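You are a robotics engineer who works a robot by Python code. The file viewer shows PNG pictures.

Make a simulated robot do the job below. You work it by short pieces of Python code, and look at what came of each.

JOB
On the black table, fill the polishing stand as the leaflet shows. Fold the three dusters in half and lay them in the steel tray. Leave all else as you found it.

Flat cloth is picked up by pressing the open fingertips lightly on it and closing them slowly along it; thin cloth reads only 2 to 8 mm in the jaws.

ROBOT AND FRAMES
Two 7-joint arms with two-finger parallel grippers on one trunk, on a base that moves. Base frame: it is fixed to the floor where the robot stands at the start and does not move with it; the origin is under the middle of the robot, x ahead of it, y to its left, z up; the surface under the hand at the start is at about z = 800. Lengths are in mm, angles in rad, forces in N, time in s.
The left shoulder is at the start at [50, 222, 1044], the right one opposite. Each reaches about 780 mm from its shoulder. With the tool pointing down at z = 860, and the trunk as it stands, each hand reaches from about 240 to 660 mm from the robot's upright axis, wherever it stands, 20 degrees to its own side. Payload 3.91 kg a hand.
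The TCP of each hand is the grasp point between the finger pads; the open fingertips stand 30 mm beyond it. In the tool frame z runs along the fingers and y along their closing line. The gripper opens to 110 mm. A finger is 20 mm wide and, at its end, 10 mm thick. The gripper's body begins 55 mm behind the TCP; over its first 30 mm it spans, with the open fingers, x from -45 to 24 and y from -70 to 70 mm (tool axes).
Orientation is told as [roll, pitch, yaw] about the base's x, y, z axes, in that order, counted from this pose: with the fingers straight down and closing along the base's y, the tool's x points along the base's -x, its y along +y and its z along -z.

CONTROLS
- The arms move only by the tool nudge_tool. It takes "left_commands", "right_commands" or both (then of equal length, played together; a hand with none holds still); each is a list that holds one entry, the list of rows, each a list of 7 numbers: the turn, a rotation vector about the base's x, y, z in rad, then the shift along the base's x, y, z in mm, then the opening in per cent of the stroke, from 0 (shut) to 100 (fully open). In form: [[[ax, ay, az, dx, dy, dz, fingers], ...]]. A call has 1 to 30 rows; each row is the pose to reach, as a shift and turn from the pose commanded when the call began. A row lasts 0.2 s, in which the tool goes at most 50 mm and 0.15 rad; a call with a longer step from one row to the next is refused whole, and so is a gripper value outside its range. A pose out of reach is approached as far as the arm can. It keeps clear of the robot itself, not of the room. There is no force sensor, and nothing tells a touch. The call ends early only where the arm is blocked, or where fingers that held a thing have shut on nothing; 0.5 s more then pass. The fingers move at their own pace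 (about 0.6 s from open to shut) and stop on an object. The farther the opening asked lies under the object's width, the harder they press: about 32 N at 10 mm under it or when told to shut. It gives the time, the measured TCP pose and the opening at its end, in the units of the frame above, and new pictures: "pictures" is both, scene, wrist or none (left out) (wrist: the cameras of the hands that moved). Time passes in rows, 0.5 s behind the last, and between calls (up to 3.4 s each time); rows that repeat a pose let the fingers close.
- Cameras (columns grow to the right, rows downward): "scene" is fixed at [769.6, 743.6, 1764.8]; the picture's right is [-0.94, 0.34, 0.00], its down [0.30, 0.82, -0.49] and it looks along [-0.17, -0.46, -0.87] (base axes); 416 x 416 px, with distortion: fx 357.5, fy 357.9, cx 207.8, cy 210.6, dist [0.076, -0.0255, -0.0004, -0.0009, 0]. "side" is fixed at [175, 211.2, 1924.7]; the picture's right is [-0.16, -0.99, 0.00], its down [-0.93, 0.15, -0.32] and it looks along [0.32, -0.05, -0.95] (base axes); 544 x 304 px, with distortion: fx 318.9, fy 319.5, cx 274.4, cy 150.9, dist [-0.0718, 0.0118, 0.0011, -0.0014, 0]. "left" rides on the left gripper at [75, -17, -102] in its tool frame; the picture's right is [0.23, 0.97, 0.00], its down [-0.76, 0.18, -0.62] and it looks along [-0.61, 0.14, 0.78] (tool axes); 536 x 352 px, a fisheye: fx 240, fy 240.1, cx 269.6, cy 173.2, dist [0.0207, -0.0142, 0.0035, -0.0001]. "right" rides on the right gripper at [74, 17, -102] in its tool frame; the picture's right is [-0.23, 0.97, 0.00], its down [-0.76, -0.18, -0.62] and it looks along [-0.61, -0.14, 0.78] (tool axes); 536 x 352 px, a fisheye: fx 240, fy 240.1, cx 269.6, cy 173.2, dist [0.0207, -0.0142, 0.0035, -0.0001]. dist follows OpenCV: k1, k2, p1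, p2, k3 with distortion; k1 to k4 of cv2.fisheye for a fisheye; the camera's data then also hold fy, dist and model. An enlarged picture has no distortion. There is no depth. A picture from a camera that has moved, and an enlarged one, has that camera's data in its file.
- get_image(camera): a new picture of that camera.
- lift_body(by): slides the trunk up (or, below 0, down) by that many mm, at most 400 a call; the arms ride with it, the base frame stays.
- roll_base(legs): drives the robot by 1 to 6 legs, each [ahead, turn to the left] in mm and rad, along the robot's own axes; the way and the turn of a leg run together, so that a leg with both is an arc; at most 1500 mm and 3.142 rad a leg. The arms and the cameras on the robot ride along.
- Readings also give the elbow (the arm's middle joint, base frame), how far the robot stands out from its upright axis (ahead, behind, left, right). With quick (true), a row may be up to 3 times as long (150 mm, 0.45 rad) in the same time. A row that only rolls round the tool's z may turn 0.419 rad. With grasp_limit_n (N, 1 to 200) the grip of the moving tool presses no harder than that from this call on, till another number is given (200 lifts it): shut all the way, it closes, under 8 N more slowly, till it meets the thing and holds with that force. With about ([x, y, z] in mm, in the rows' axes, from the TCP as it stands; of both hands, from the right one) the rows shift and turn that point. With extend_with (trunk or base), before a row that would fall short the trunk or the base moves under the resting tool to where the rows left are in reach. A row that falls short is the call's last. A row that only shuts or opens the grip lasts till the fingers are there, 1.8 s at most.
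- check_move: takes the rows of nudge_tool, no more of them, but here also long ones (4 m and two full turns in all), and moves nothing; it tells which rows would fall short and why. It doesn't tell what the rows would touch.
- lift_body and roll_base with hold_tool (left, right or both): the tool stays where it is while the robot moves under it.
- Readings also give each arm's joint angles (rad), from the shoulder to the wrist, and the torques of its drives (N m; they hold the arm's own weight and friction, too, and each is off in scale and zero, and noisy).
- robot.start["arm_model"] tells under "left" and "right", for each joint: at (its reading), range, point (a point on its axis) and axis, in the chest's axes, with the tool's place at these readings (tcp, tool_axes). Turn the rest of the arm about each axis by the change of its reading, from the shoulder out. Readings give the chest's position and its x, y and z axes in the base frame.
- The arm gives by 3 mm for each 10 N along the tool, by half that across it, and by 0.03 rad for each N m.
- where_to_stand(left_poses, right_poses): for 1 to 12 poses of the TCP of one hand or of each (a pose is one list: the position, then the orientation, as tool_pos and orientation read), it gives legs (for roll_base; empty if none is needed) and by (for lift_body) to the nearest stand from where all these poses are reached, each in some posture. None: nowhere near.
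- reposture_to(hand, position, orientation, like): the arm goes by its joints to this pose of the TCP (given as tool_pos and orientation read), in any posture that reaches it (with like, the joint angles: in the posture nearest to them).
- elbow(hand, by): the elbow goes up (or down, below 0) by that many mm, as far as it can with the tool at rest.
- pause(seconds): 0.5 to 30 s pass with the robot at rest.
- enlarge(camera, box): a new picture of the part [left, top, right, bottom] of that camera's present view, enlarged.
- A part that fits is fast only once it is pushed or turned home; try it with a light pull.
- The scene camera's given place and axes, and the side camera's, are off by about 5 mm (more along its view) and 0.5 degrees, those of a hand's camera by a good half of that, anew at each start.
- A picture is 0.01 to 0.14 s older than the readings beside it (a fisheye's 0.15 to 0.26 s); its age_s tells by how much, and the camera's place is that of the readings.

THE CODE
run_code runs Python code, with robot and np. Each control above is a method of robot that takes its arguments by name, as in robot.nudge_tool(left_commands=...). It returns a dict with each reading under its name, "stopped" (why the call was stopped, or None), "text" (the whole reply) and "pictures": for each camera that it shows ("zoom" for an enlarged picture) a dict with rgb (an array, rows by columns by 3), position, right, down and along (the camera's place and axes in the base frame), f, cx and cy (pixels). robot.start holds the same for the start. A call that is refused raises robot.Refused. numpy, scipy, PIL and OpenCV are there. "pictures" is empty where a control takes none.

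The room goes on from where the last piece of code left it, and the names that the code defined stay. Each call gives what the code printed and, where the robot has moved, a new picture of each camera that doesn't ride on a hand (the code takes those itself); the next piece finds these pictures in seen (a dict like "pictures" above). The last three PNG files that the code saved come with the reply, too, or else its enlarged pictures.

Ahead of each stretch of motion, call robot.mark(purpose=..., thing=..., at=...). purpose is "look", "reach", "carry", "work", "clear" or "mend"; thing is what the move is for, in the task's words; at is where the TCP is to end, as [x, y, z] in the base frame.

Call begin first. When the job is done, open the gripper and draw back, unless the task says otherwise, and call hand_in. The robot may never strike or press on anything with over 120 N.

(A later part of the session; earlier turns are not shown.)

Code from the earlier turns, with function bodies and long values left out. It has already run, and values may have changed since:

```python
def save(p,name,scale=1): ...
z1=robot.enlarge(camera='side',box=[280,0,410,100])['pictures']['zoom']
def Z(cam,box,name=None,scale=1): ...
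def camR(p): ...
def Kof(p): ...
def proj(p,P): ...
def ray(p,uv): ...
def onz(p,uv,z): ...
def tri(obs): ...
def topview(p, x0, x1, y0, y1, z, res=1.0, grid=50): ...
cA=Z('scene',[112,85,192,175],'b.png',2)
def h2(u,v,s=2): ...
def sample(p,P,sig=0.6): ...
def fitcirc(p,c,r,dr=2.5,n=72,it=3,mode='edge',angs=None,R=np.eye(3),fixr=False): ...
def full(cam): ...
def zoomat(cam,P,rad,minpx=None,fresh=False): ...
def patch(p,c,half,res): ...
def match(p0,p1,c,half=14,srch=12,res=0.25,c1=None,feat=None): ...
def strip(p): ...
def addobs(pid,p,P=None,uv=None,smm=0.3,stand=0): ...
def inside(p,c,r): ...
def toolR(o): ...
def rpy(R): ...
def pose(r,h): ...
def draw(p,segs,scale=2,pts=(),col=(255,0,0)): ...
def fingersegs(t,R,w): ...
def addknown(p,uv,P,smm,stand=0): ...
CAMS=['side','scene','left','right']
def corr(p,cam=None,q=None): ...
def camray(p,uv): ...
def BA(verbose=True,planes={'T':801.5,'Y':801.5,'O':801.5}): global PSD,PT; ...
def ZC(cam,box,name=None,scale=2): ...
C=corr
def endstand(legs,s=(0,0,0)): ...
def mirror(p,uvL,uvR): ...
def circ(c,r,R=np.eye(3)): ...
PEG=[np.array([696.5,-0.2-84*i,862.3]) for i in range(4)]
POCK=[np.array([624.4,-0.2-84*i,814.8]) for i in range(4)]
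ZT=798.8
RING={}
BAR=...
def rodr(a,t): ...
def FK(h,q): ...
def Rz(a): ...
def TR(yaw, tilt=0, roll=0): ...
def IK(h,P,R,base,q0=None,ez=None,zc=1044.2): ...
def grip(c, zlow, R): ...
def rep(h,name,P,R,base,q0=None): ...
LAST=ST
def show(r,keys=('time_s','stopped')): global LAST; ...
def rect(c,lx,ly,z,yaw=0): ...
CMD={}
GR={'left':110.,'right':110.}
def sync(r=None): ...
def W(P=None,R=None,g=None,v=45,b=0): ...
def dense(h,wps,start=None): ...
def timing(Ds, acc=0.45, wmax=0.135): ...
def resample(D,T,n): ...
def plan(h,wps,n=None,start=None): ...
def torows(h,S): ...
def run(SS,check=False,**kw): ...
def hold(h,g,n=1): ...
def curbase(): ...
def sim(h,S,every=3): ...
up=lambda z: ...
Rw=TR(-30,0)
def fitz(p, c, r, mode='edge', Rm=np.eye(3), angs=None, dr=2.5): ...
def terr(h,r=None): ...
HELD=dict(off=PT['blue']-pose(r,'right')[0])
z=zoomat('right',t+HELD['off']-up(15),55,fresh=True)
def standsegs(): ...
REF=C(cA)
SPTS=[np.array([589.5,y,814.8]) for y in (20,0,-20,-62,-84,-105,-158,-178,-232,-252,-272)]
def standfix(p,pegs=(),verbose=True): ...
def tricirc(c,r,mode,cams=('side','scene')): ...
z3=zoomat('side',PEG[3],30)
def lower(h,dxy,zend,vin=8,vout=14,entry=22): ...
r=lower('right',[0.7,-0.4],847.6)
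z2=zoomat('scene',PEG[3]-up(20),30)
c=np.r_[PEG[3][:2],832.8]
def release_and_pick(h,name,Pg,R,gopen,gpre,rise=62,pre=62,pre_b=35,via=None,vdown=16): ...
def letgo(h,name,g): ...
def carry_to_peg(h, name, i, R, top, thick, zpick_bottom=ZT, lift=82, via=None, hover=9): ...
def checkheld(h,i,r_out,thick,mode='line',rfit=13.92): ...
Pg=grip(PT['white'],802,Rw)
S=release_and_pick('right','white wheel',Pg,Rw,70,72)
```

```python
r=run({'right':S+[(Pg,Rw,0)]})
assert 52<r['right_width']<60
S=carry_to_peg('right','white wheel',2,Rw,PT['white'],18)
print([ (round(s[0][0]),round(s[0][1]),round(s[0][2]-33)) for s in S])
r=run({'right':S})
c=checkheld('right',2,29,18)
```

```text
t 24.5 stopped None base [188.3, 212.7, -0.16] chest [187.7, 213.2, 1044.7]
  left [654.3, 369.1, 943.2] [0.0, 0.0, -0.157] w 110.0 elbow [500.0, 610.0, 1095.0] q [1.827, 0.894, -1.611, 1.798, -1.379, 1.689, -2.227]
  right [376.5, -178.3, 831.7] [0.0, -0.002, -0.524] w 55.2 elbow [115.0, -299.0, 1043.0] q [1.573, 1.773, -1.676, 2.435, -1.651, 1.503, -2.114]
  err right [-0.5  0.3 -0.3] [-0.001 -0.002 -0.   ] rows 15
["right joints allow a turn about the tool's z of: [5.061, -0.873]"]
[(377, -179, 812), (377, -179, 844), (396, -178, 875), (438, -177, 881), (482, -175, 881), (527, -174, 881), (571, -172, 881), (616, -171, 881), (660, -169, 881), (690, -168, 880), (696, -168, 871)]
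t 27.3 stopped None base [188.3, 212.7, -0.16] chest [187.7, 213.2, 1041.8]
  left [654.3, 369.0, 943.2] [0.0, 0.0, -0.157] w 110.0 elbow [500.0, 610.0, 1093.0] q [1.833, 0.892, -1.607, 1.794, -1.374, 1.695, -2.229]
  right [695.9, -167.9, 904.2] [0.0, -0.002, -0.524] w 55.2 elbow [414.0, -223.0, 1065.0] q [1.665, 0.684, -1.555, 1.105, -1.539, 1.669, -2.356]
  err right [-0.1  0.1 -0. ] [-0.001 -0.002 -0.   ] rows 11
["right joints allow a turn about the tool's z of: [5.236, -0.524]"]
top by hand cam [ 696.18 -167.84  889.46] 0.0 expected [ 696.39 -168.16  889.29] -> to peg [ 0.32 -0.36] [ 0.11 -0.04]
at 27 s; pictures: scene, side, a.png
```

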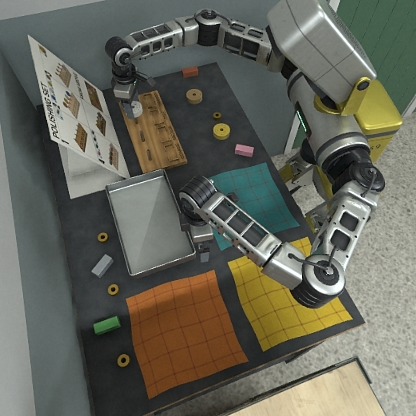

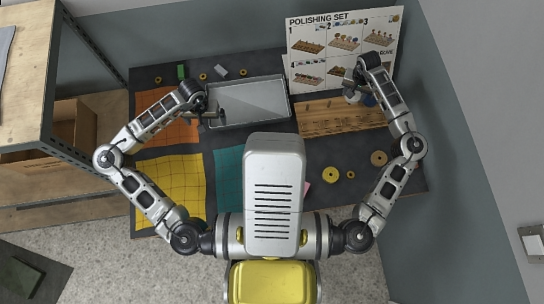

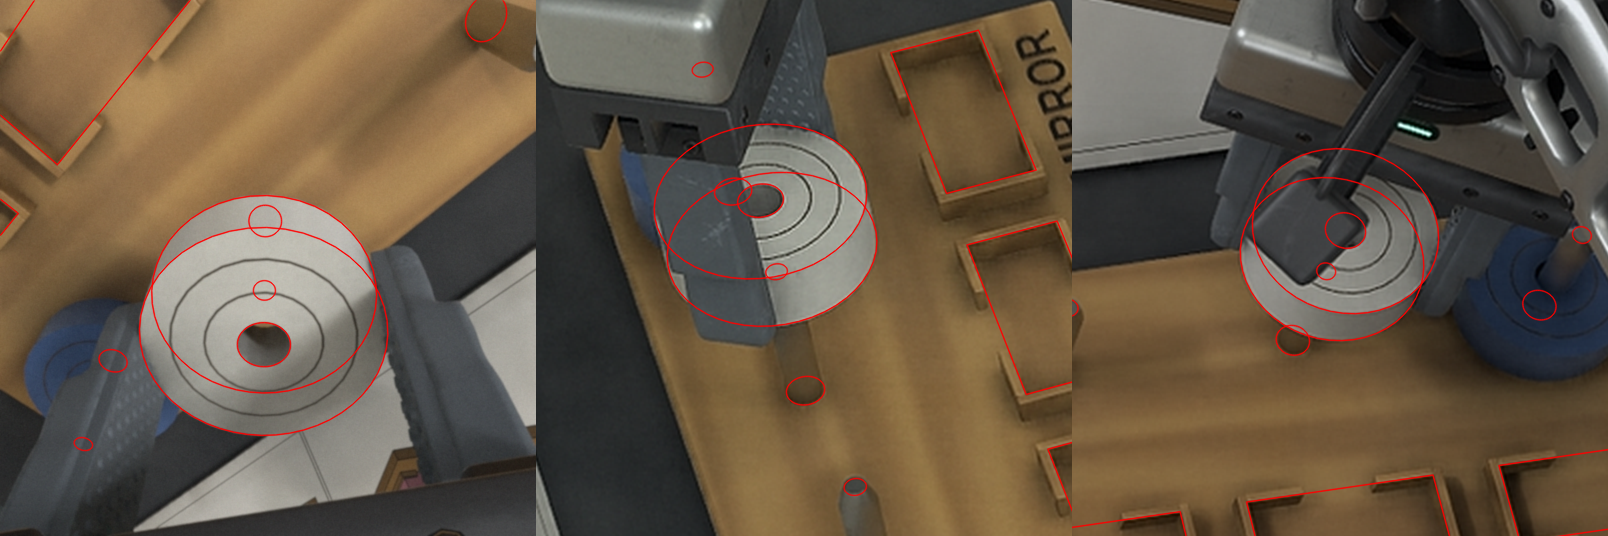

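```python
r=lower('right',(PEG[2]-c)[:2],847.6)
assert abs(terr('right')[2])<1.5
letgo('right','white wheel',70)
Pg=grip(PT['yellow'],802,Rw)
S=release_and_pick('right','yellow wheel',Pg,Rw,70,72)
ck=run({'right':S},check=True); assert 'every row is in reach' in ck['text']
r=run({'right':S+[(Pg,Rw,0)]})
assert 52<r['right_width']<60
S=carry_to_peg('right','yellow wheel',1,Rw,PT['yellow'],18)
r=run({'right':S})
c=checkheld('right',1,29,18)
```

```text
t 29.0 stopped None base [188.3, 212.7, -0.16] chest [187.6, 213.2, 1041.8]
  left [654.3, 369.1, 943.3] [0.0, 0.0, -0.157] w 110.0 elbow [500.0, 610.0, 1093.0] q [1.833, 0.892, -1.607, 1.794, -1.374, 1.695, -2.229]
  right [696.5, -168.3, 847.7] [0.0, -0.002, -0.524] w 55.2 elbow [413.0, -225.0, 1040.0] q [1.564, 0.691, -1.574, 1.117, -1.573, 1.56, -2.353]
  err right [0.1 0.  0.1] [-0.001 -0.002 -0.   ] rows 7
["right joints allow a turn about the tool's z of: [5.236, -0.524]"]
t 29.6 stopped None base [188.3, 212.7, -0.16] chest [187.7, 213.2, 1041.8]
  left [654.3, 369.1, 943.2] [0.0, 0.0, -0.157] w 110.0 elbow [500.0, 610.0, 1093.0] q [1.833, 0.892, -1.607, 1.794, -1.374, 1.696, -2.229]
  right [696.6, -168.2, 847.7] [0.0, -0.002, -0.524] w 70.3 elbow [413.0, -225.0, 1040.0] q [1.566, 0.691, -1.574, 1.117, -1.573, 1.56, -2.353]
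  err right [0.2 0.1 0.1] [-0.001 -0.002 -0.   ] rows 1
["right joints allow a turn about the tool's z of: [5.236, -0.524]"]
13 rows: every row is in reach
t 33.5 stopped None base [188.3, 212.7, -0.16] chest [187.7, 213.2, 1043.8]
  left [654.3, 369.0, 943.2] [0.0, 0.0, -0.157] w 110.0 elbow [500.0, 610.0, 1095.0] q [1.829, 0.892, -1.609, 1.796, -1.377, 1.691, -2.229]
  right [430.1, -37.2, 831.7] [0.0, -0.002, -0.524] w 56.8 elbow [302.0, -295.0, 1037.0] q [1.529, 1.138, -1.628, 2.473, -1.66, 1.525, -1.44]
  err right [-0.2 -0.2 -0.3] [-0.001 -0.002 -0.   ] rows 14
["right joints allow a turn about the tool's z of: [4.363, -1.571]"]
t 35.9 stopped None base [188.3, 212.7, -0.16] chest [187.6, 213.2, 1043.0]
  left [654.3, 369.0, 943.3] [0.0, 0.0, -0.157] w 110.0 elbow [500.0, 610.0, 1094.0] q [1.831, 0.892, -1.609, 1.796, -1.375, 1.693, -2.229]
  right [695.9, -84.0, 904.4] [0.0, -0.002, -0.524] w 56.8 elbow [434.0, -201.0, 1064.0] q [1.651, 0.585, -1.531, 1.23, -1.538, 1.672, -2.129]
  err right [-0.4  0.4  0.2] [-0.001 -0.002 -0.   ] rows 10
["right joints allow a turn about the tool's z of: [5.061, -0.873]"]
top by hand cam [696.18 -83.71 889.96] 0.01 expected [696.14 -83.84 889.51] -> to peg [ 0.32 -0.49] [ 0.36 -0.36]
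at 36 s; pictures: scene, side, a.png
```

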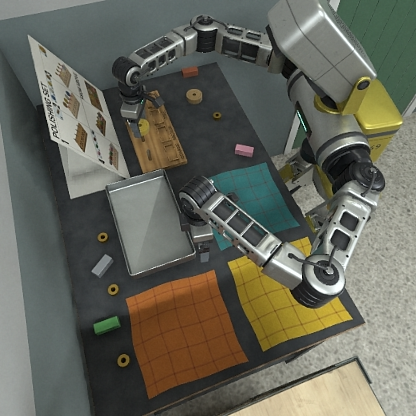

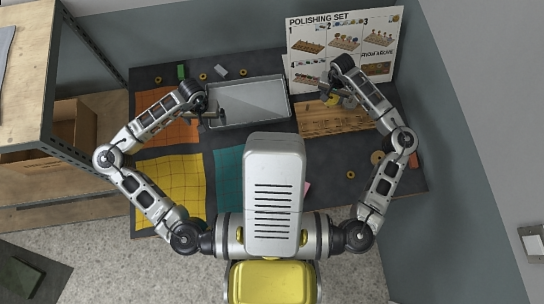

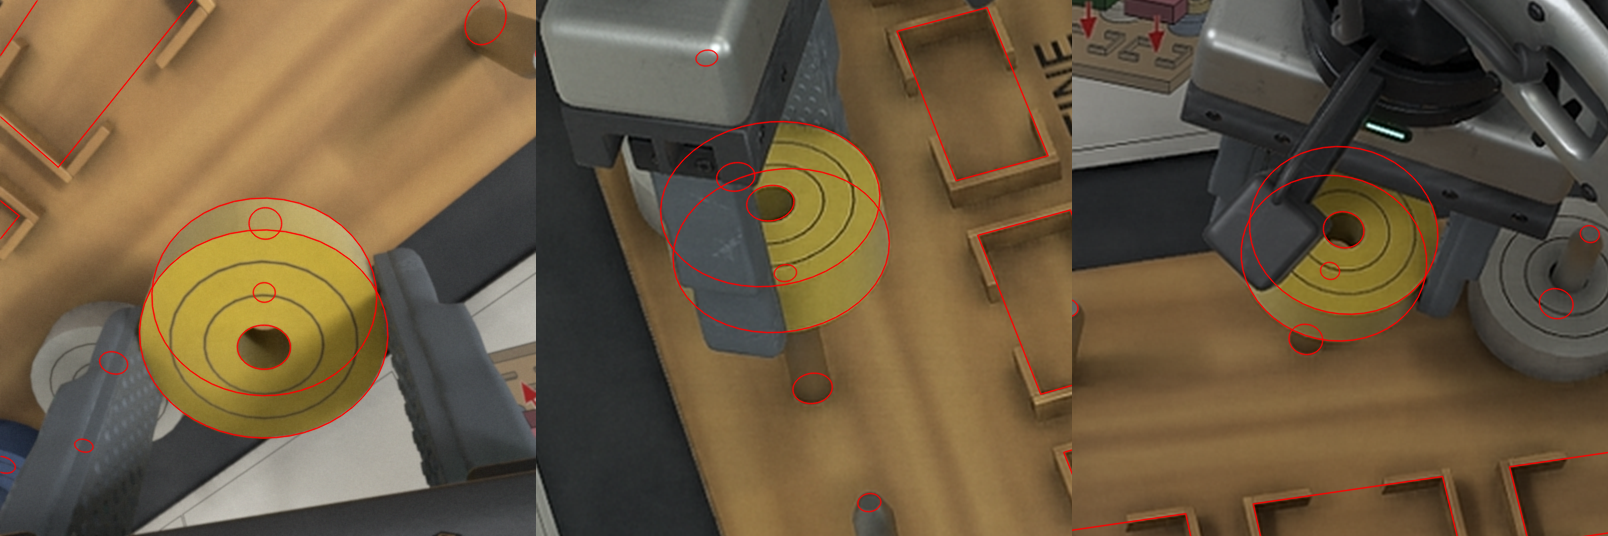

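```python
r=lower('right',(PEG[1]-c)[:2],847.6)
assert abs(terr('right')[2])<1.5
letgo('right','yellow wheel',70)
Pg=grip(PT['tan'],802,Rw)
S=release_and_pick('right','tan wheel',Pg,Rw,70,72,rise=66,pre=70)
ck=run({'right':S},check=True); assert 'every row is in reach' in ck['text']
r=run({'right':S+[(Pg,Rw,0)]})
assert 52<r['right_width']<60
S=carry_to_peg('right','tan wheel',0,Rw,PT['tan'],18)
r=run({'right':S})
c=checkheld('right',0,29,18)
```

```text
t 37.6 stopped None base [188.3, 212.7, -0.16] chest [187.6, 213.3, 1043.0]
  left [654.3, 369.1, 943.3] [0.0, 0.0, -0.157] w 110.0 elbow [500.0, 610.0, 1094.0] q [1.829, 0.892, -1.609, 1.796, -1.375, 1.693, -2.229]
  right [696.5, -84.9, 847.7] [0.002, -0.002, -0.524] w 56.8 elbow [433.0, -203.0, 1039.0] q [1.553, 0.593, -1.559, 1.243, -1.587, 1.566, -2.128]
  err right [-0.1 -0.   0.3] [ 0.001 -0.003 -0.   ] rows 7
["right joints allow a turn about the tool's z of: [5.061, -0.873]"]
t 38.2 stopped None base [188.3, 212.7, -0.16] chest [187.7, 213.2, 1043.0]
  left [654.3, 369.1, 943.2] [0.0, 0.0, -0.157] w 110.0 elbow [500.0, 610.0, 1094.0] q [1.829, 0.892, -1.609, 1.796, -1.375, 1.693, -2.229]
  right [696.5, -85.0, 847.5] [0.002, -0.002, -0.524] w 69.8 elbow [433.0, -203.0, 1039.0] q [1.553, 0.593, -1.559, 1.244, -1.587, 1.566, -2.128]
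  err right [-0.1 -0.1  0.1] [ 0.001 -0.003 -0.   ] rows 1
["right joints allow a turn about the tool's z of: [5.061, -0.873]"]
13 rows: every row is in reach
t 42.2 stopped None base [188.3, 212.7, -0.16] chest [187.7, 213.2, 1044.6]
  left [654.3, 369.1, 943.2] [0.0, 0.0, -0.157] w 110.0 elbow [500.0, 610.0, 1095.0] q [1.827, 0.894, -1.611, 1.798, -1.377, 1.689, -2.227]
  right [463.0, -227.9, 831.5] [0.002, 0.0, -0.524] w 56.7 elbow [187.0, -312.0, 1042.0] q [1.489, 1.527, -1.567, 2.049, -1.609, 1.501, -2.253]
  err right [-0.3  0.2 -0.5] [ 0.002 -0.001 -0.   ] rows 14
["right joints allow a turn about the tool's z of: [5.236, -0.698]"]
t 45.0 stopped None base [188.3, 212.7, -0.16] chest [187.7, 213.2, 1043.9]
  left [654.3, 369.0, 943.2] [0.0, 0.0, -0.157] w 110.0 elbow [500.0, 610.0, 1094.0] q [1.826, 0.892, -1.606, 1.796, -1.379, 1.693, -2.227]
  right [696.6, -0.3, 903.5] [0.002, 0.0, -0.524] w 56.7 elbow [459.0, -162.9, 1065.0] q [1.642, 0.431, -1.518, 1.257, -1.534, 1.667, -1.948]
  err right [ 0.4 -0.3 -0.5] [ 0.002 -0.001 -0.   ] rows 12
["right joints allow a turn about the tool's z of: [4.887, -1.047]"]
top by hand cam [696.7   -0.24 889.27] 0.04 expected [696.9   -0.5  888.81] -> to peg [-0.2   0.04] [-0.4  0.3]
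at 45 s; pictures: scene, side, a.png
```

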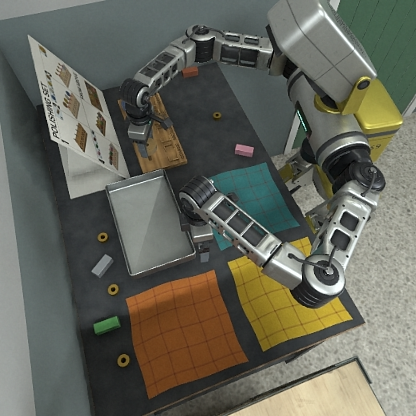

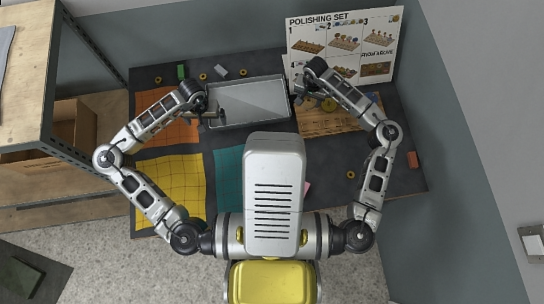

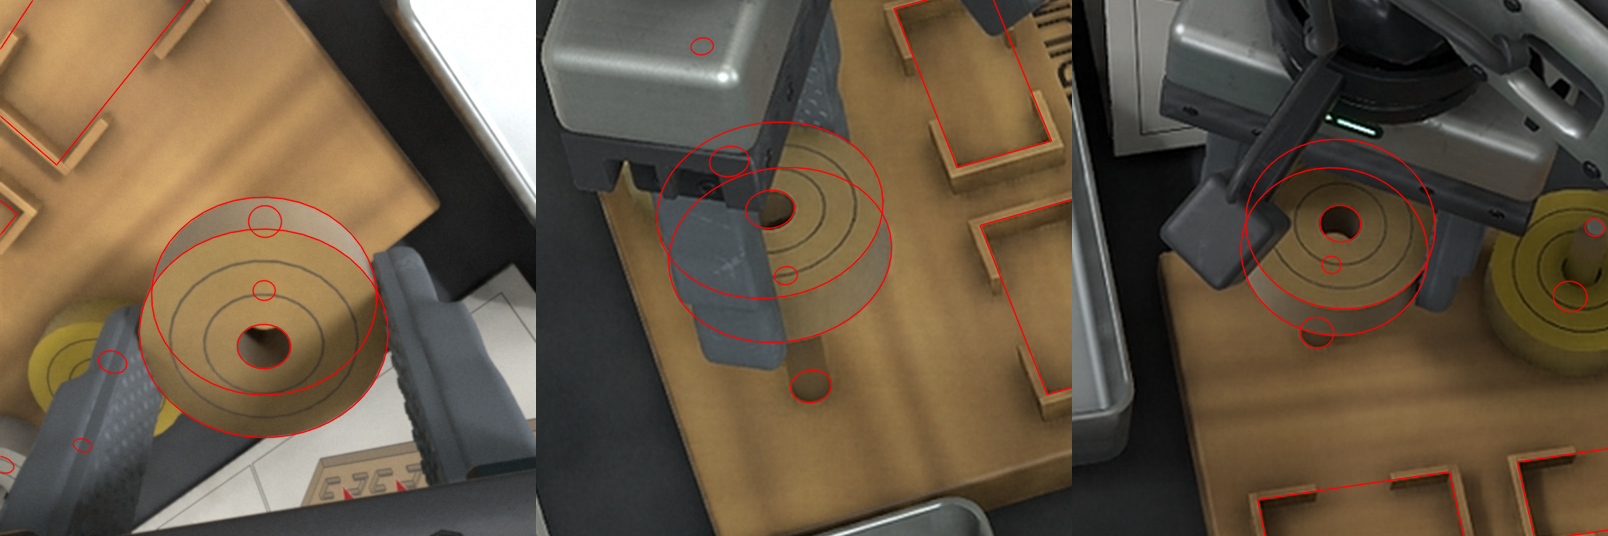

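```python
r=lower('right',(PEG[0]-c)[:2],847.4)
assert abs(terr('right')[2])<1.5
letgo('right','tan wheel',70)
Pg=grip(PT['ring1'],801.5,Rw)
S=release_and_pick('right','ring',Pg,Rw,70,44,rise=62,pre=62)
ck=run({'right':S},check=True); assert 'every row is in reach' in ck['text']
r=run({'right':S+[(Pg,Rw,0)]})
assert 23<r['right_width']<30
ZP=r['right_tool_pos'][2]
S=carry_to_peg('right','ring',3,Rw,PT['ring1'],14)
r=run({'right':S})
c=checkheld('right',3,14,14,mode='edge',rfit=14.05)
```

```text
t 46.5 stopped None base [188.3, 212.7, -0.16] chest [187.7, 213.2, 1043.9]
  left [654.4, 369.1, 943.2] [0.0, 0.0, -0.157] w 110.0 elbow [500.0, 610.0, 1094.0] q [1.826, 0.894, -1.606, 1.796, -1.379, 1.693, -2.227]
  right [695.6, 0.0, 847.8] [0.002, 0.0, -0.524] w 56.7 elbow [459.0, -165.0, 1038.0] q [1.55, 0.44, -1.555, 1.278, -1.59, 1.569, -1.939]
  err right [-0.4 -0.1 -0.1] [ 0.002 -0.001 -0.   ] rows 6
["right joints allow a turn about the tool's z of: [4.887, -1.047]"]
t 47.1 stopped None base [188.3, 212.7, -0.16] chest [187.7, 213.2, 1043.9]
  left [654.3, 369.1, 943.2] [0.0, 0.0, -0.157] w 110.0 elbow [500.0, 610.0, 1094.0] q [1.826, 0.894, -1.606, 1.796, -1.379, 1.693, -2.227]
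  right [695.6, -0.1, 847.8] [0.002, 0.0, -0.524] w 69.7 elbow [459.0, -166.0, 1038.0] q [1.55, 0.442, -1.555, 1.279, -1.59, 1.569, -1.939]
  err right [-0.4 -0.2 -0.1] [ 0.002 -0.001 -0.   ] rows 1
["right joints allow a turn about the tool's z of: [4.887, -1.047]"]
13 rows: every row is in reach
t 50.6 stopped None base [188.3, 212.7, -0.16] chest [187.7, 213.3, 1044.2]
  left [654.4, 369.1, 943.2] [0.0, 0.0, -0.157] w 110.0 elbow [500.0, 610.0, 1094.0] q [1.824, 0.894, -1.606, 1.796, -1.379, 1.693, -2.227]
  right [419.3, -108.9, 831.4] [0.0, 0.0, -0.522] w 26.8 elbow [215.0, -312.0, 1038.0] q [1.457, 1.435, -1.557, 2.443, -1.656, 1.518, -1.768]
  err right [-0.2 -0.1 -0.1] [0.    0.    0.002] rows 14
["right joints allow a turn about the tool's z of: [4.712, -1.222]"]
t 53.3 stopped None base [188.2, 212.7, -0.16] chest [187.6, 213.3, 1044.9]
  left [654.3, 369.1, 943.3] [0.0, 0.0, -0.157] w 110.0 elbow [500.0, 610.0, 1095.0] q [1.822, 0.894, -1.606, 1.798, -1.381, 1.691, -2.227]
  right [695.9, -252.7, 904.7] [0.002, 0.0, -0.522] w 26.8 elbow [410.0, -227.0, 1063.0] q [1.642, 0.703, -1.517, 0.843, -1.597, 1.681, -2.639]
  err right [-0.4 -0.4  0.7] [ 0.002 -0.001  0.002] rows 11
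["right joints allow a turn about the tool's z of: [5.585, -0.349]"]
top by hand cam [ 696.32 -252.77  886.11] 0.05 expected [ 696.09 -252.57  886.03] -> to peg [0.18 0.57] [0.41 0.37]
at 53 s; pictures: scene, side, a.png
```

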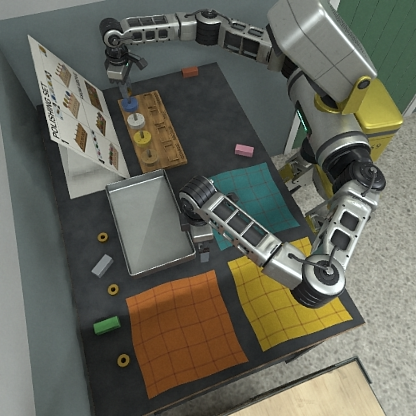

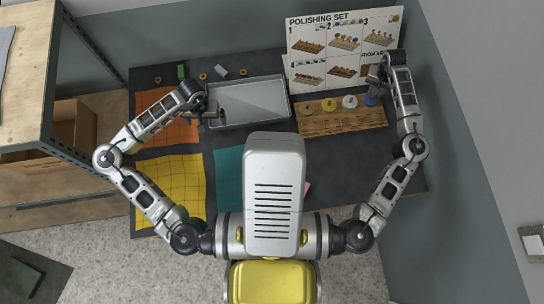

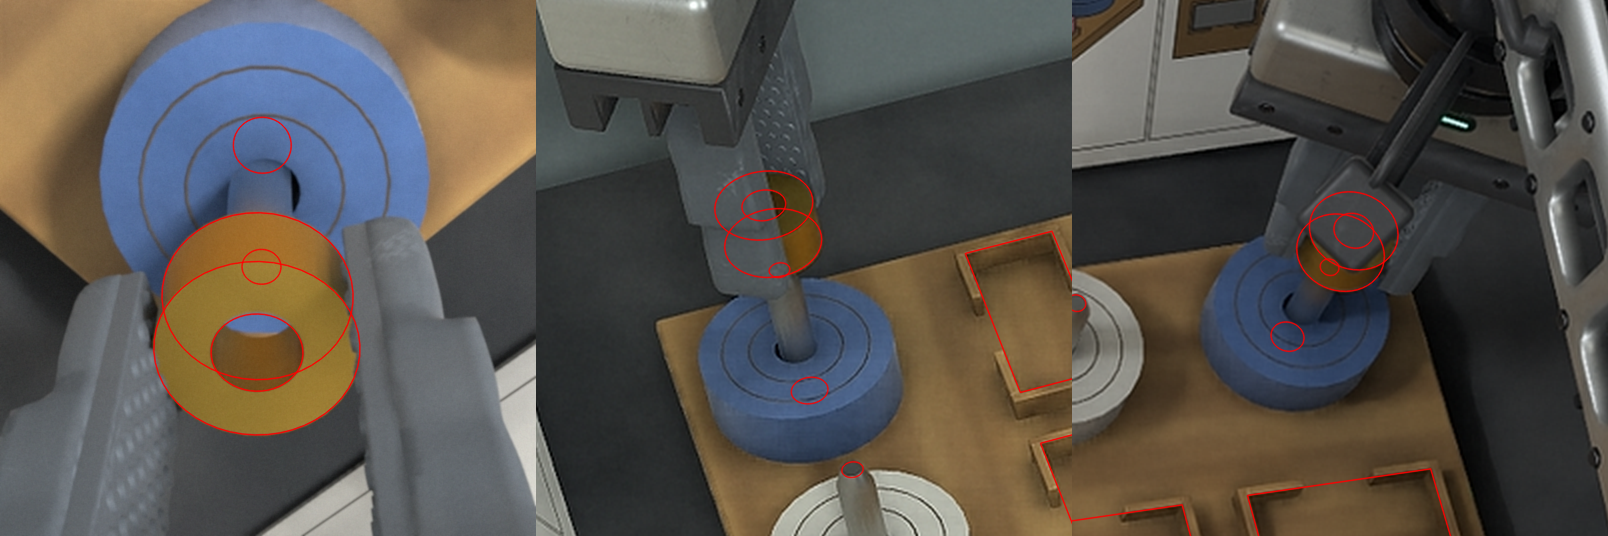

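```python
r=lower('right',(PEG[3]-c)[:2],ZP+33.8)
assert abs(terr('right')[2])<1.5
letgo('right','ring',42)
robot.mark(purpose='clear',thing='ring',at=[630,-130,925])
S=plan('right',[W(CMD['right'][0]+up(55),v=30,b=15),W([630,-130,925],TR(-40,0))])
r=run({'right':S})
def gript(c,zlow,R,back=4):
    # tilted grip on a round part: the pad's lowest corner lies 'back' mm behind the axis
    P=grip(c,zlow,R); d=R[:,2]*[1,1,0]; n=np.linalg.norm(d)
    if n<1e-3: return P
    return P+d/n*max(0,10*abs(R[2,2])-back)*min(1,n/0.5)
base2=(127.6,229.5,-0.45)
for k,yaw,t,i,yaw2 in (('ring2',-5,28,0,-35),('ring3',10,28,1,-40),('ring4',22,44,2,-50)):
    R=TR(yaw,t); rep('left',k,gript(RING[k],801.5,R),R,base2)
    R=TR(yaw2,t); rep('left',f'peg{i}',gript(PEG[i],885,R),R,base2); rep('left',f'peg{i} low',gript(PEG[i],835,R),R,base2)
R=TR(38.3,34); rep('left','grey',grip(BAR['grey'][0],808.5,R),R,base2)
R=TR(90,34); q=rep('left','pock1 +90',grip(POCK[0],825,R),R,base2,[1.8,.4,-1.6,1,-1.4,1.7,0])
R=TR(218.3,-34); rep('left','grey flipped',grip(BAR['grey'][0],808.5,R),R,base2,q)
R=TR(90,-34); q=rep('left','pock1 flipped',grip(POCK[0],825,R),R,base2,[1.8,.4,-1.6,1,-1.4,1.7,0])
R=TR(128.3,0,0)
R=TR(180,-42); rep('left','green',grip(BAR['green'][0],808.5,R),R,base2,q)
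R=TR(90,-42); q=rep('left','pock3',grip(POCK[2],825,R),R,base2,q)
R=TR(-94.6,15); rep('right','brown',grip(BAR['brown'][0],809,R),R,base2)
R=TR(0,15); rep('right','pock2',grip(POCK[1],825,R),R,base2)
R=TR(-124.8,-20); q=rep('right','pink',grip(BAR['pink'][0],809,R),R,base2,[1.6,.4,-1.6,2,-1.5,1.5,0])
R=TR(-180,-20); rep('right','pock4',grip(POCK[3],825,R),R,base2,q)
```

```text
t 54.5 stopped None base [188.3, 212.7, -0.16] chest [187.5, 213.3, 1045.0]
  left [654.2, 369.1, 943.3] [0.0, 0.0, -0.157] w 110.0 elbow [500.0, 610.0, 1095.0] q [1.822, 0.894, -1.606, 1.798, -1.381, 1.691, -2.227]
  right [696.6, -251.8, 865.3] [0.002, -0.002, -0.522] w 26.8 elbow [409.0, -229.0, 1046.0] q [1.569, 0.712, -1.522, 0.862, -1.602, 1.604, -2.63]
  err right [ 0.1 -0.1  0.8] [ 0.001 -0.003  0.002] rows 5
["right joints allow a turn about the tool's z of: [5.585, -0.349]"]
t 55.1 stopped None base [188.3, 212.7, -0.16] chest [187.6, 213.3, 1044.9]
  left [654.3, 369.1, 943.2] [0.0, 0.0, -0.157] w 110.0 elbow [500.0, 610.0, 1095.0] q [1.822, 0.894, -1.606, 1.798, -1.381, 1.691, -2.227]
  right [696.5, -251.9, 864.1] [0.002, -0.002, -0.522] w 41.9 elbow [408.0, -229.0, 1045.0] q [1.567, 0.714, -1.522, 0.864, -1.604, 1.602, -2.628]
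  err right [-0.  -0.2 -0.4] [ 0.001 -0.003  0.002] rows 1
["right joints allow a turn about the tool's z of: [5.585, -0.349]"]
t 57.0 stopped None base [188.3, 212.7, -0.16] chest [187.7, 213.2, 1043.6]
  left [654.4, 369.0, 943.4] [0.0, 0.0, -0.157] w 110.0 elbow [500.0, 610.0, 1094.0] q [1.826, 0.892, -1.604, 1.796, -1.379, 1.695, -2.227]
  right [629.6, -130.6, 925.1] [0.002, -0.002, -0.695] w 41.9 elbow [374.0, -257.0, 1069.0] q [1.686, 0.859, -1.503, 1.538, -1.501, 1.724, -1.92]
  err right [-0.4 -0.6  0.1] [ 0.    -0.003  0.003] rows 7
["right joints allow a turn about the tool's z of: [4.887, -1.047]"]
l ring2      err  0.0 d 565 elbow [ 567.  393. 1027.] q [ 1.51  0.47 -1.63  0.69 -1.83  1.08 -2.47]
l peg0       err  0.0 d 495 elbow [ 558.  339. 1069.] q [ 1.66  0.28 -1.57  1.27 -1.87  1.29 -2.27]
l peg0 low   err  0.0 d 493 elbow [ 560.  340. 1044.] q [ 1.57  0.29 -1.61  1.28 -1.94  1.22 -2.23]
l ring3      err  0.0 d 545 elbow [ 554.  495. 1027.] q [ 1.5   0.81 -1.6   0.89 -1.91  1.12 -2.34]
l peg1       err  0.0 d 556 elbow [ 521.  250. 1069.] q [ 1.66 -0.04 -1.59  0.79 -1.78  1.21 -2.51]
l peg1 low   err  0.0 d 554 elbow [ 523.  251. 1044.] q [ 1.57 -0.04 -1.63  0.81 -1.82  1.14 -2.48]
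l ring4      err  0.0 d 531 elbow [ 509.  583. 1010.] q [ 1.32  1.14 -1.45  1.02 -2.23  0.89 -2.16]
l peg2       err  0.0 d 568 elbow [ 498.  216. 1052.] q [ 1.6  -0.18 -1.63  0.65 -1.87  0.87 -2.6 ]
l peg2 low   err  0.0 d 570 elbow [ 495.  214. 1027.] q [ 1.52 -0.19 -1.68  0.63 -1.91  0.78 -2.57]
l grey       err  0.0 d 584 elbow [ 560.  346. 1025.] q [ 1.52  0.31 -1.75  0.34 -1.97  1.24 -1.87]
l pock1 +90  err 40.4 d 586 elbow [ 450.  171. 1034.] q [ 1.53 -0.4  -1.57  0.26 -1.89  1.93 -0.53]
l grey flipped err  0.0 d 584 elbow [ 560.  346. 1025.] q [ 1.52  0.31 -1.75  0.34 -1.97  1.24  1.27]
l pock1 flipped err  0.0 d 456 elbow [ 567.  405. 1034.] q [ 1.54  0.51 -1.62  1.5  -1.51  0.91 -0.16]
l green      err  0.0 d 535 elbow [ 524.  560. 1016.] q [ 1.4   1.05 -1.52  0.99 -1.96  0.78  0.56]
l pock3      err  0.0 d 559 elbow [ 519.  246. 1025.] q [ 1.51 -0.06 -1.66  0.76 -1.26  0.78 -0.44]
r brown      err  0.0 d 476 elbow [ 154. -280. 1039.] q [ 1.55  0.92 -1.6   1.39 -1.84  1.55 -1.46]
r pock2      err  0.0 d 500 elbow [ 299. -190. 1047.] q [ 1.58  0.34 -1.61  1.24 -1.67  1.31 -2.68]
r pink       err  0.0 d 272 elbow [ 222. -252. 1037.] q [ 1.55  0.67 -1.65  2.32 -1.73  1.18  0.25]
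r pock4      err  0.0 d 540 elbow [ 262. -226. 1045.] q [ 1.58  0.52 -1.62  0.94 -1.53  1.19 -0.02]
at 57 s; pictures: scene, side
```

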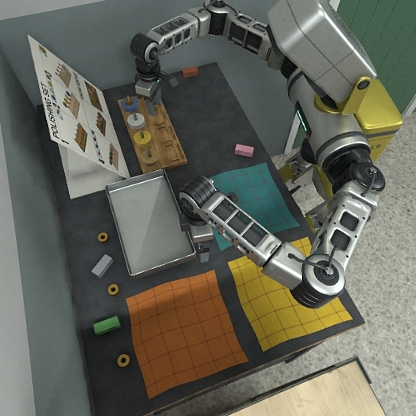

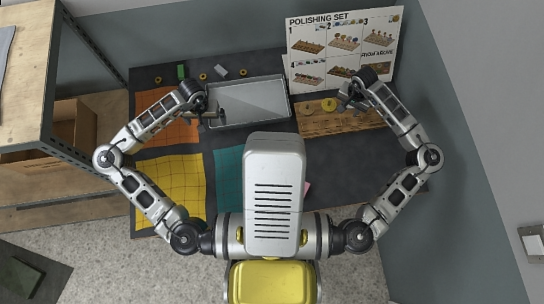

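```python
robot.mark(purpose='reach',thing='far rings',at=[618,245,943])
r=robot.roll_base(legs=[[-15,0],[-48,-0.29]])
show(r); sync(r); print(r['text'].split('\n')[-1])
for c_ in CAMS: full(c_)
b2_=curbase(); print(b2_)
for k,yaw,t,i,yaw2 in (('ring2',-5,29,0,-35),('ring3',10,29,1,-40),('ring4',22,45,2,-50)):
    R=TR(yaw,t); rep('left',k,gript(RING[k],801.5,R),R,b2_)
    R=TR(yaw2,t); rep('left',f'peg{i}',gript(PEG[i],885,R),R,b2_); rep('left',f'peg{i} low',gript(PEG[i],835,R),R,b2_)
z=zoomat('left',[660,0,830],70); print(standfix(z)); save(draw(C(z),standsegs()),'a.png')
```

```text
t 58.9 stopped None base [128.0, 229.8, -0.447] chest [127.4, 229.7, 1043.6]
  left [619.3, 247.1, 943.8] [0.0, 0.0, -0.445] w 110.0 elbow [540.0, 522.0, 1094.0] q [1.826, 0.894, -1.604, 1.794, -1.379, 1.696, -2.229]
  right [454.0, -224.6, 924.6] [0.0, 0.0, -0.989] w 41.9 elbow [173.0, -273.0, 1069.0] q [1.684, 0.857, -1.503, 1.536, -1.501, 1.726, -1.911]
chest axes: [[0.9019, -0.4319, 0.0001], [0.4319, 0.9019, 0.0002], [-0.0002, -0.0001, 1.0]]
(127.4, 229.7, np.float64(-0.4466076160056245))
l ring2      err  0.0 d 563 elbow [ 566.  397. 1026.] q [ 1.51  0.47 -1.63  0.71 -1.86  1.06 -2.45]
l peg0       err  0.0 d 493 elbow [ 558.  342. 1068.] q [ 1.65  0.29 -1.57  1.29 -1.89  1.28 -2.25]
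l peg0 low   err  0.0 d 491 elbow [ 559.  342. 1043.] q [ 1.57  0.29 -1.61  1.29 -1.96  1.21 -2.22]
l ring3      err  0.0 d 543 elbow [ 552.  498. 1026.] q [ 1.49  0.82 -1.59  0.91 -1.93  1.11 -2.32]
l peg1       err  0.0 d 553 elbow [ 522.  253. 1068.] q [ 1.65 -0.04 -1.58  0.82 -1.8   1.2  -2.49]
l peg1 low   err  0.0 d 552 elbow [ 524.  254. 1043.] q [ 1.57 -0.03 -1.63  0.83 -1.84  1.12 -2.46]
l ring4      err  0.0 d 529 elbow [ 507.  584. 1009.] q [ 1.31  1.14 -1.44  1.03 -2.26  0.89 -2.14]
l peg2       err  0.0 d 566 elbow [ 499.  220. 1051.] q [ 1.6  -0.17 -1.62  0.67 -1.9   0.85 -2.57]
l peg2 low   err  0.0 d 568 elbow [ 497.  217. 1026.] q [ 1.51 -0.18 -1.68  0.65 -1.94  0.77 -2.54]
standfix n 6 shift [ 1.01  0.71 -1.54] res [0.12 0.12 0.23 0.11 0.02 0.11]
[ 1.00769798  0.71360097 -1.54045096]
at 59 s; pictures: scene, side, a.png
```

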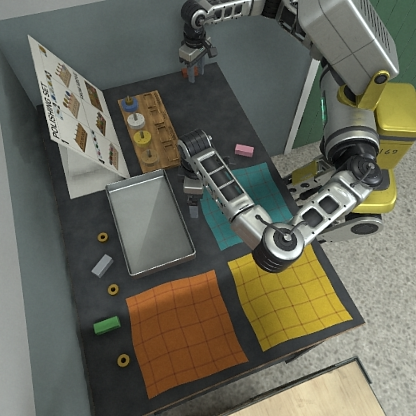

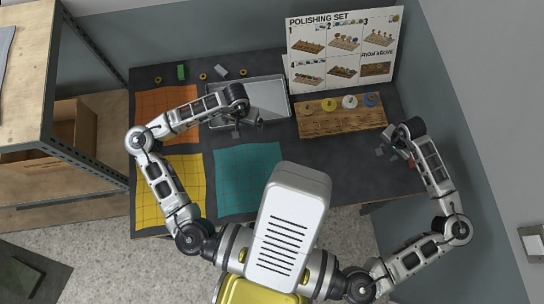

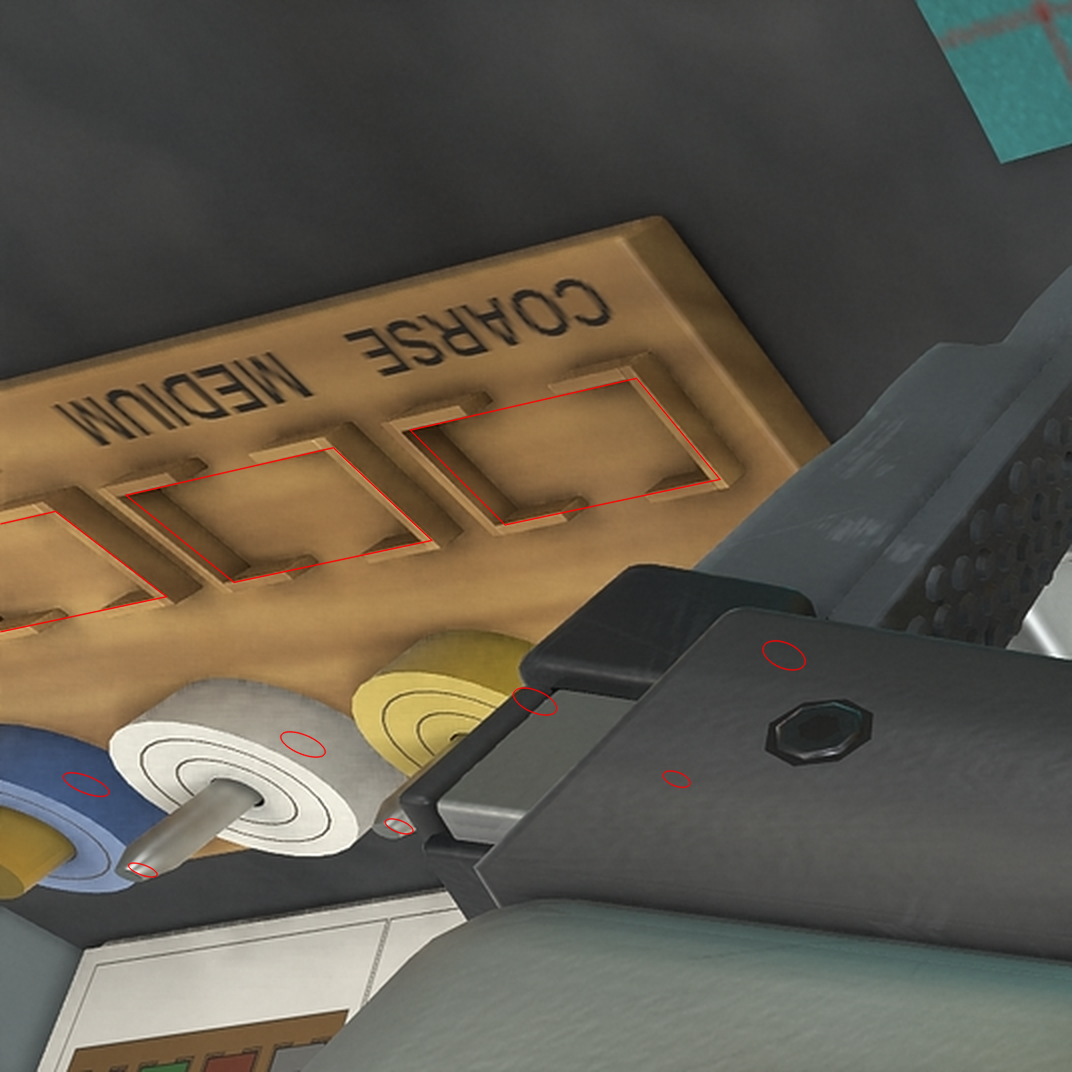

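```python
z1['cam']='side'
zl=ZC('scene',[20,25,140,200])
print('leaflet top left',tri([(C(z1),[92,62]),(C(zl),[128,273])]),'bottom left',tri([(C(z1),[103,291]),(C(zl),[312,362])]))
R2=TR(-5,29); Pg=gript(RING['ring2'],801.5,R2)
S=plan('left',[W(Pg+up(75),R2,44,b=35),W(Pg+up(14),v=25,b=3),W(Pg,v=9)])
sim('left',S); ck=run({'left':S},check=True)
tip=lambda s:(s[0]+30*s[1][:,2]).round().astype(int).tolist()
print([tip(s) for s in S])
```

```text
leaflet top left (array([ 928.91159121,   51.27796041, 1059.68371638]), [1.48, 1.48]) bottom left (array([775.17160922,  51.13102076, 813.67882021]), [3.83, 3.83])
left elbow y 397.0 520.0 qmin [ 1.51  0.47 -1.63  0.71 -1.86  1.07 -2.45] qmax [ 1.82  0.89 -1.61  1.76 -1.41  1.68 -2.24] err 0.0
11 rows: every row is in reach
[[633, 246, 912], [668, 242, 908], [714, 238, 902], [760, 234, 897], [806, 230, 892], [853, 226, 887], [894, 222, 878], [907, 221, 852], [907, 221, 828], [907, 221, 815], [907, 221, 806]]
at 59 s; pictures: scene, side, 193_zoom.png
```

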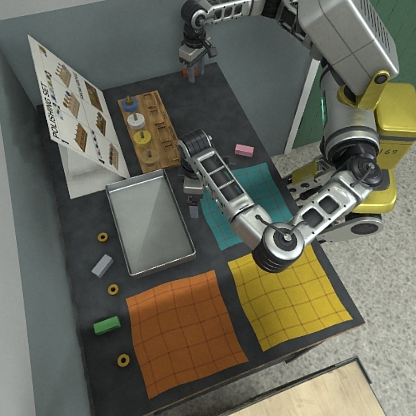

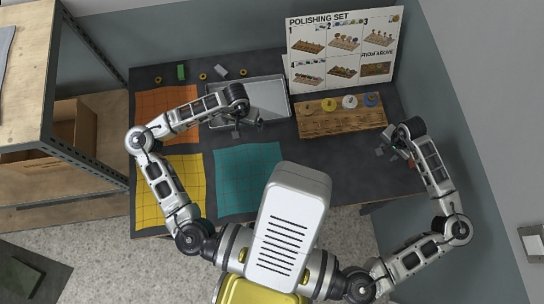

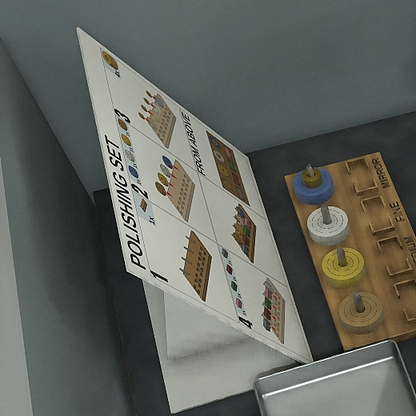

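```python
robot.mark(purpose='reach',thing='ring',at=Pg.round().tolist())
r=run({'left':S+[(Pg,R2,0)]})
assert 23<r['left_width']<30
top=np.r_[RING['ring2'][:2],812.8]
Rp=TR(-35,29)
S=carry_to_peg('left','ring',0,Rp,top,14)
print([tip(s) for s in S])
r=run({'left':S})
c=checkheld('left',0,14,14,mode='edge',rfit=14.05)
```

```text
t 62.0 stopped None base [127.8, 229.8, -0.447] chest [127.3, 229.9, 1043.6]
  left [892.4, 222.0, 832.6] [-0.004, -0.504, -0.087] w 26.9 elbow [566.0, 396.0, 1027.0] q [1.517, 0.471, -1.648, 0.709, -1.838, 1.059, -2.449]
  right [453.8, -224.6, 924.7] [0.0, 0.0, -0.989] w 41.9 elbow [173.0, -273.0, 1069.0] q [1.684, 0.857, -1.503, 1.536, -1.501, 1.726, -1.911]
  err left [ 0.1 -0.4  0. ] [-0.003  0.002 -0.002] rows 12
["left joints allow a turn about the tool's z of: [0.524, -5.585]"]
[[907, 221, 819], [907, 221, 848], [897, 210, 880], [870, 181, 888], [841, 149, 889], [811, 117, 889], [782, 85, 889], [752, 53, 889], [723, 21, 889], [703, 0, 888], [700, -3, 879]]
t 64.8 stopped None base [127.8, 229.8, -0.447] chest [127.4, 229.9, 1044.5]
  left [687.4, 4.6, 904.7] [0.003, -0.508, -0.613] w 26.9 elbow [557.0, 341.0, 1075.0] q [1.681, 0.281, -1.655, 1.292, -1.854, 1.222, -2.225]
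  right [453.9, -224.6, 924.7] [0.0, 0.0, -0.989] w 41.9 elbow [173.0, -273.0, 1069.0] q [1.682, 0.857, -1.504, 1.538, -1.501, 1.724, -1.911]
  err left [-0.7 -0.4 -0.4] [ 0.001 -0.003 -0.001] rows 11
["left joints allow a turn about the tool's z of: [0.698, -5.76]"]
top by hand cam [695.79  -2.05 886.16] 0.05 expected [695.81  -0.6  884.94] -> to peg [0.71 1.85] [0.69 0.4 ]
at 65 s; pictures: scene, side, a.png
```

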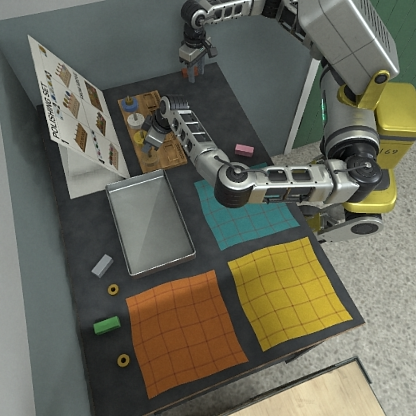

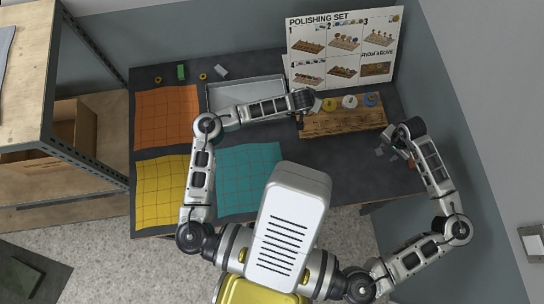

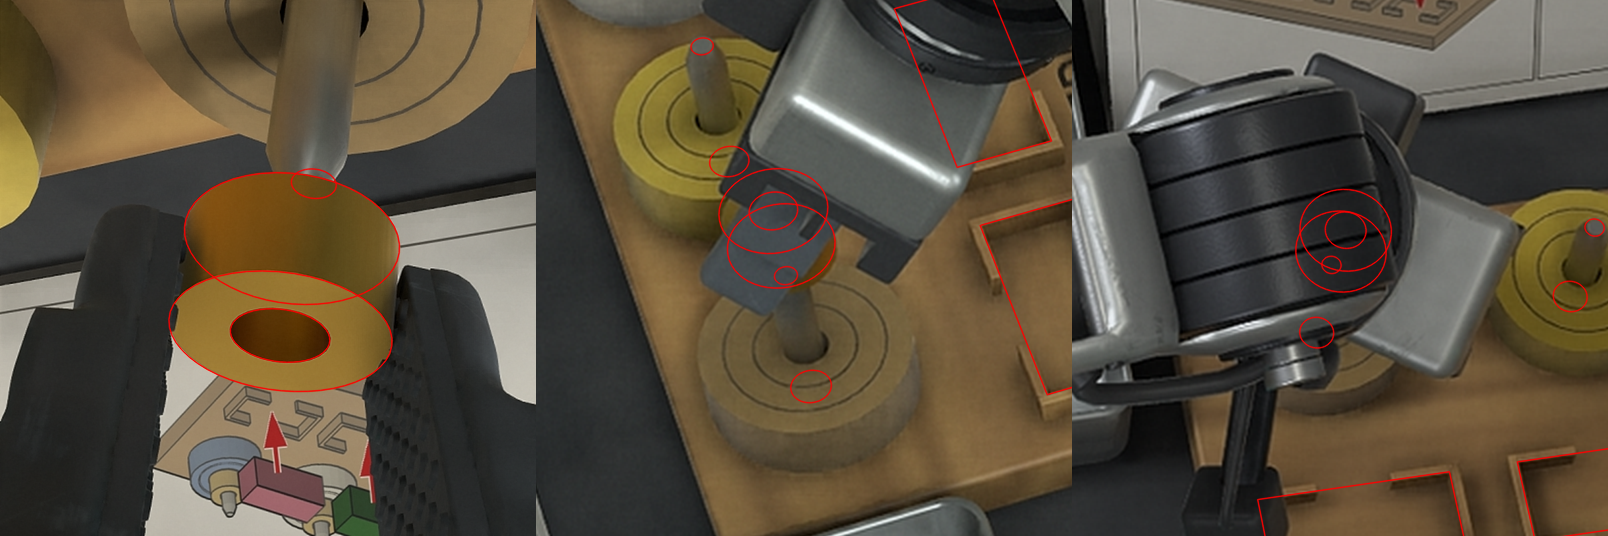

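```python
r=lower('left',[0.7,1.1],866.2)
z=zoomat('left',np.r_[PEG[0][:2],842],25,fresh=True); c=np.r_[PEG[0][:2],846.8]
save(draw(C(z),standsegs()+[circ(c,14),circ(c-up(14),14),circ(c-up(14),29)],1),'a.png')
```

```text
t 66.3 stopped None base [127.8, 229.8, -0.447] chest [127.2, 229.9, 1044.5]
  left [688.3, 5.6, 866.6] [0.003, -0.51, -0.613] w 26.9 elbow [559.0, 341.0, 1056.0] q [1.62, 0.284, -1.689, 1.297, -1.906, 1.161, -2.197]
  right [453.7, -224.6, 924.8] [0.0, 0.0, -0.989] w 41.9 elbow [173.0, -273.0, 1069.0] q [1.682, 0.857, -1.504, 1.538, -1.501, 1.724, -1.911]
  err left [-0.5 -0.5  0. ] [-0.    -0.005 -0.001] rows 5
["left joints allow a turn about the tool's z of: [0.698, -5.76]"]
at 66 s; pictures: scene, side, a.png
```

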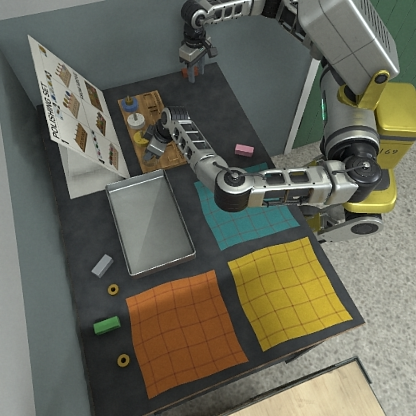

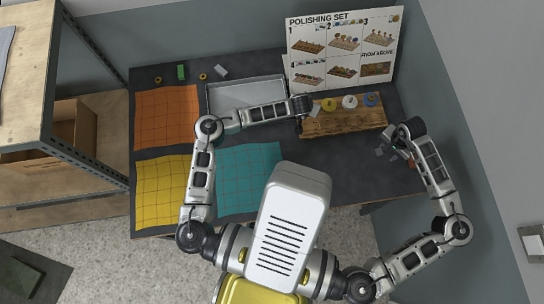

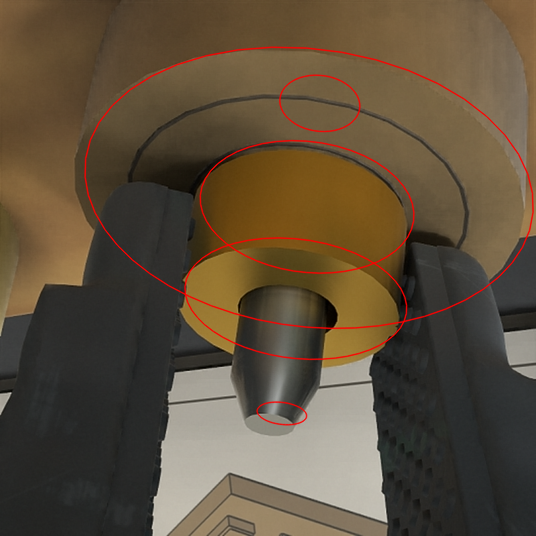

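```python
letgo('left','ring',42)
R3=TR(10,29); Pg=gript(RING['ring3'],801.5,R3)
S=release_and_pick('left','ring',Pg,R3,42,44,rise=45,pre=75)
print([tip(s) for s in S])
ck=run({'left':S},check=True); assert 'every row is in reach' in ck['text']
r=run({'left':S+[(Pg,R3,0)]})
assert 23<r['left_width']<30
ZP=r['left_tool_pos'][2]
top=np.r_[RING['ring3'][:2],812.8]
Rp=TR(-40,29)
S=carry_to_peg('left','ring',1,Rp,top,14,lift=84)
print([tip(s) for s in S])
r=run({'left':S})
c=checkheld('left',1,14,14,mode='edge',rfit=14.05)
```

```text
t 66.8 stopped None base [127.8, 229.8, -0.447] chest [127.3, 229.9, 1044.5]
  left [688.4, 5.8, 866.5] [0.002, -0.51, -0.611] w 41.9 elbow [559.0, 341.0, 1056.0] q [1.62, 0.284, -1.689, 1.297, -1.906, 1.161, -2.196]
  right [453.8, -224.6, 924.7] [0.0, 0.0, -0.989] w 41.9 elbow [173.0, -273.0, 1069.0] q [1.682, 0.857, -1.504, 1.538, -1.501, 1.724, -1.911]
  err left [-0.4 -0.3 -0.1] [-0.001 -0.004  0.001] rows 1
["left joints allow a turn about the tool's z of: [0.698, -5.76]"]
[[701, -2, 853], [702, -1, 881], [721, 34, 885], [742, 72, 885], [764, 111, 884], [785, 150, 884], [806, 188, 883], [828, 227, 883], [849, 265, 883], [870, 304, 882], [890, 343, 882], [909, 377, 874], [913, 385, 850], [913, 385, 826], [913, 385, 814], [913, 385, 806]]
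16 rows: every row is in reach
t 71.2 stopped None base [127.8, 229.8, -0.447] chest [127.3, 229.9, 1044.0]
  left [898.8, 382.5, 832.4] [-0.003, -0.504, 0.176] w 26.0 elbow [553.0, 497.0, 1035.0] q [1.543, 0.815, -1.703, 0.913, -1.861, 1.072, -2.307]
  right [453.8, -224.6, 924.7] [0.0, 0.0, -0.989] w 41.9 elbow [173.0, -273.0, 1069.0] q [1.684, 0.857, -1.503, 1.536, -1.501, 1.724, -1.911]
  err left [-0.1 -0.1 -0.2] [-0.003  0.002  0.   ] rows 17
["left joints allow a turn about the tool's z of: [0.698, -5.411]"]
[[913, 385, 819], [913, 385, 848], [908, 374, 880], [892, 338, 890], [875, 298, 890], [857, 259, 890], [840, 219, 890], [822, 179, 890], [804, 140, 889], [786, 100, 889], [768, 61, 889], [750, 21, 889], [732, -18, 889], [714, -57, 889], [702, -83, 887], [700, -87, 879]]
t 74.9 stopped None base [127.8, 229.8, -0.447] chest [127.3, 229.9, 1043.2]
  left [688.5, -78.1, 905.1] [0.002, -0.51, -0.696] w 26.0 elbow [522.0, 254.0, 1066.0] q [1.651, -0.035, -1.625, 0.826, -1.782, 1.171, -2.473]
  right [453.8, -224.5, 924.7] [0.0, 0.0, -0.989] w 41.9 elbow [173.0, -273.0, 1068.0] q [1.684, 0.855, -1.503, 1.536, -1.499, 1.726, -1.911]
  err left [-0.2 -0.3  0.2] [-0.001 -0.004  0.003] rows 16
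["left joints allow a turn about the tool's z of: [0.524, -5.585]"]
top by hand cam [696.51 -85.76 886.93] 0.05 expected [696.39 -84.47 885.56] -> to peg [-0.01  1.56] [0.11 0.27]
at 75 s; pictures: scene, side, a.png
```

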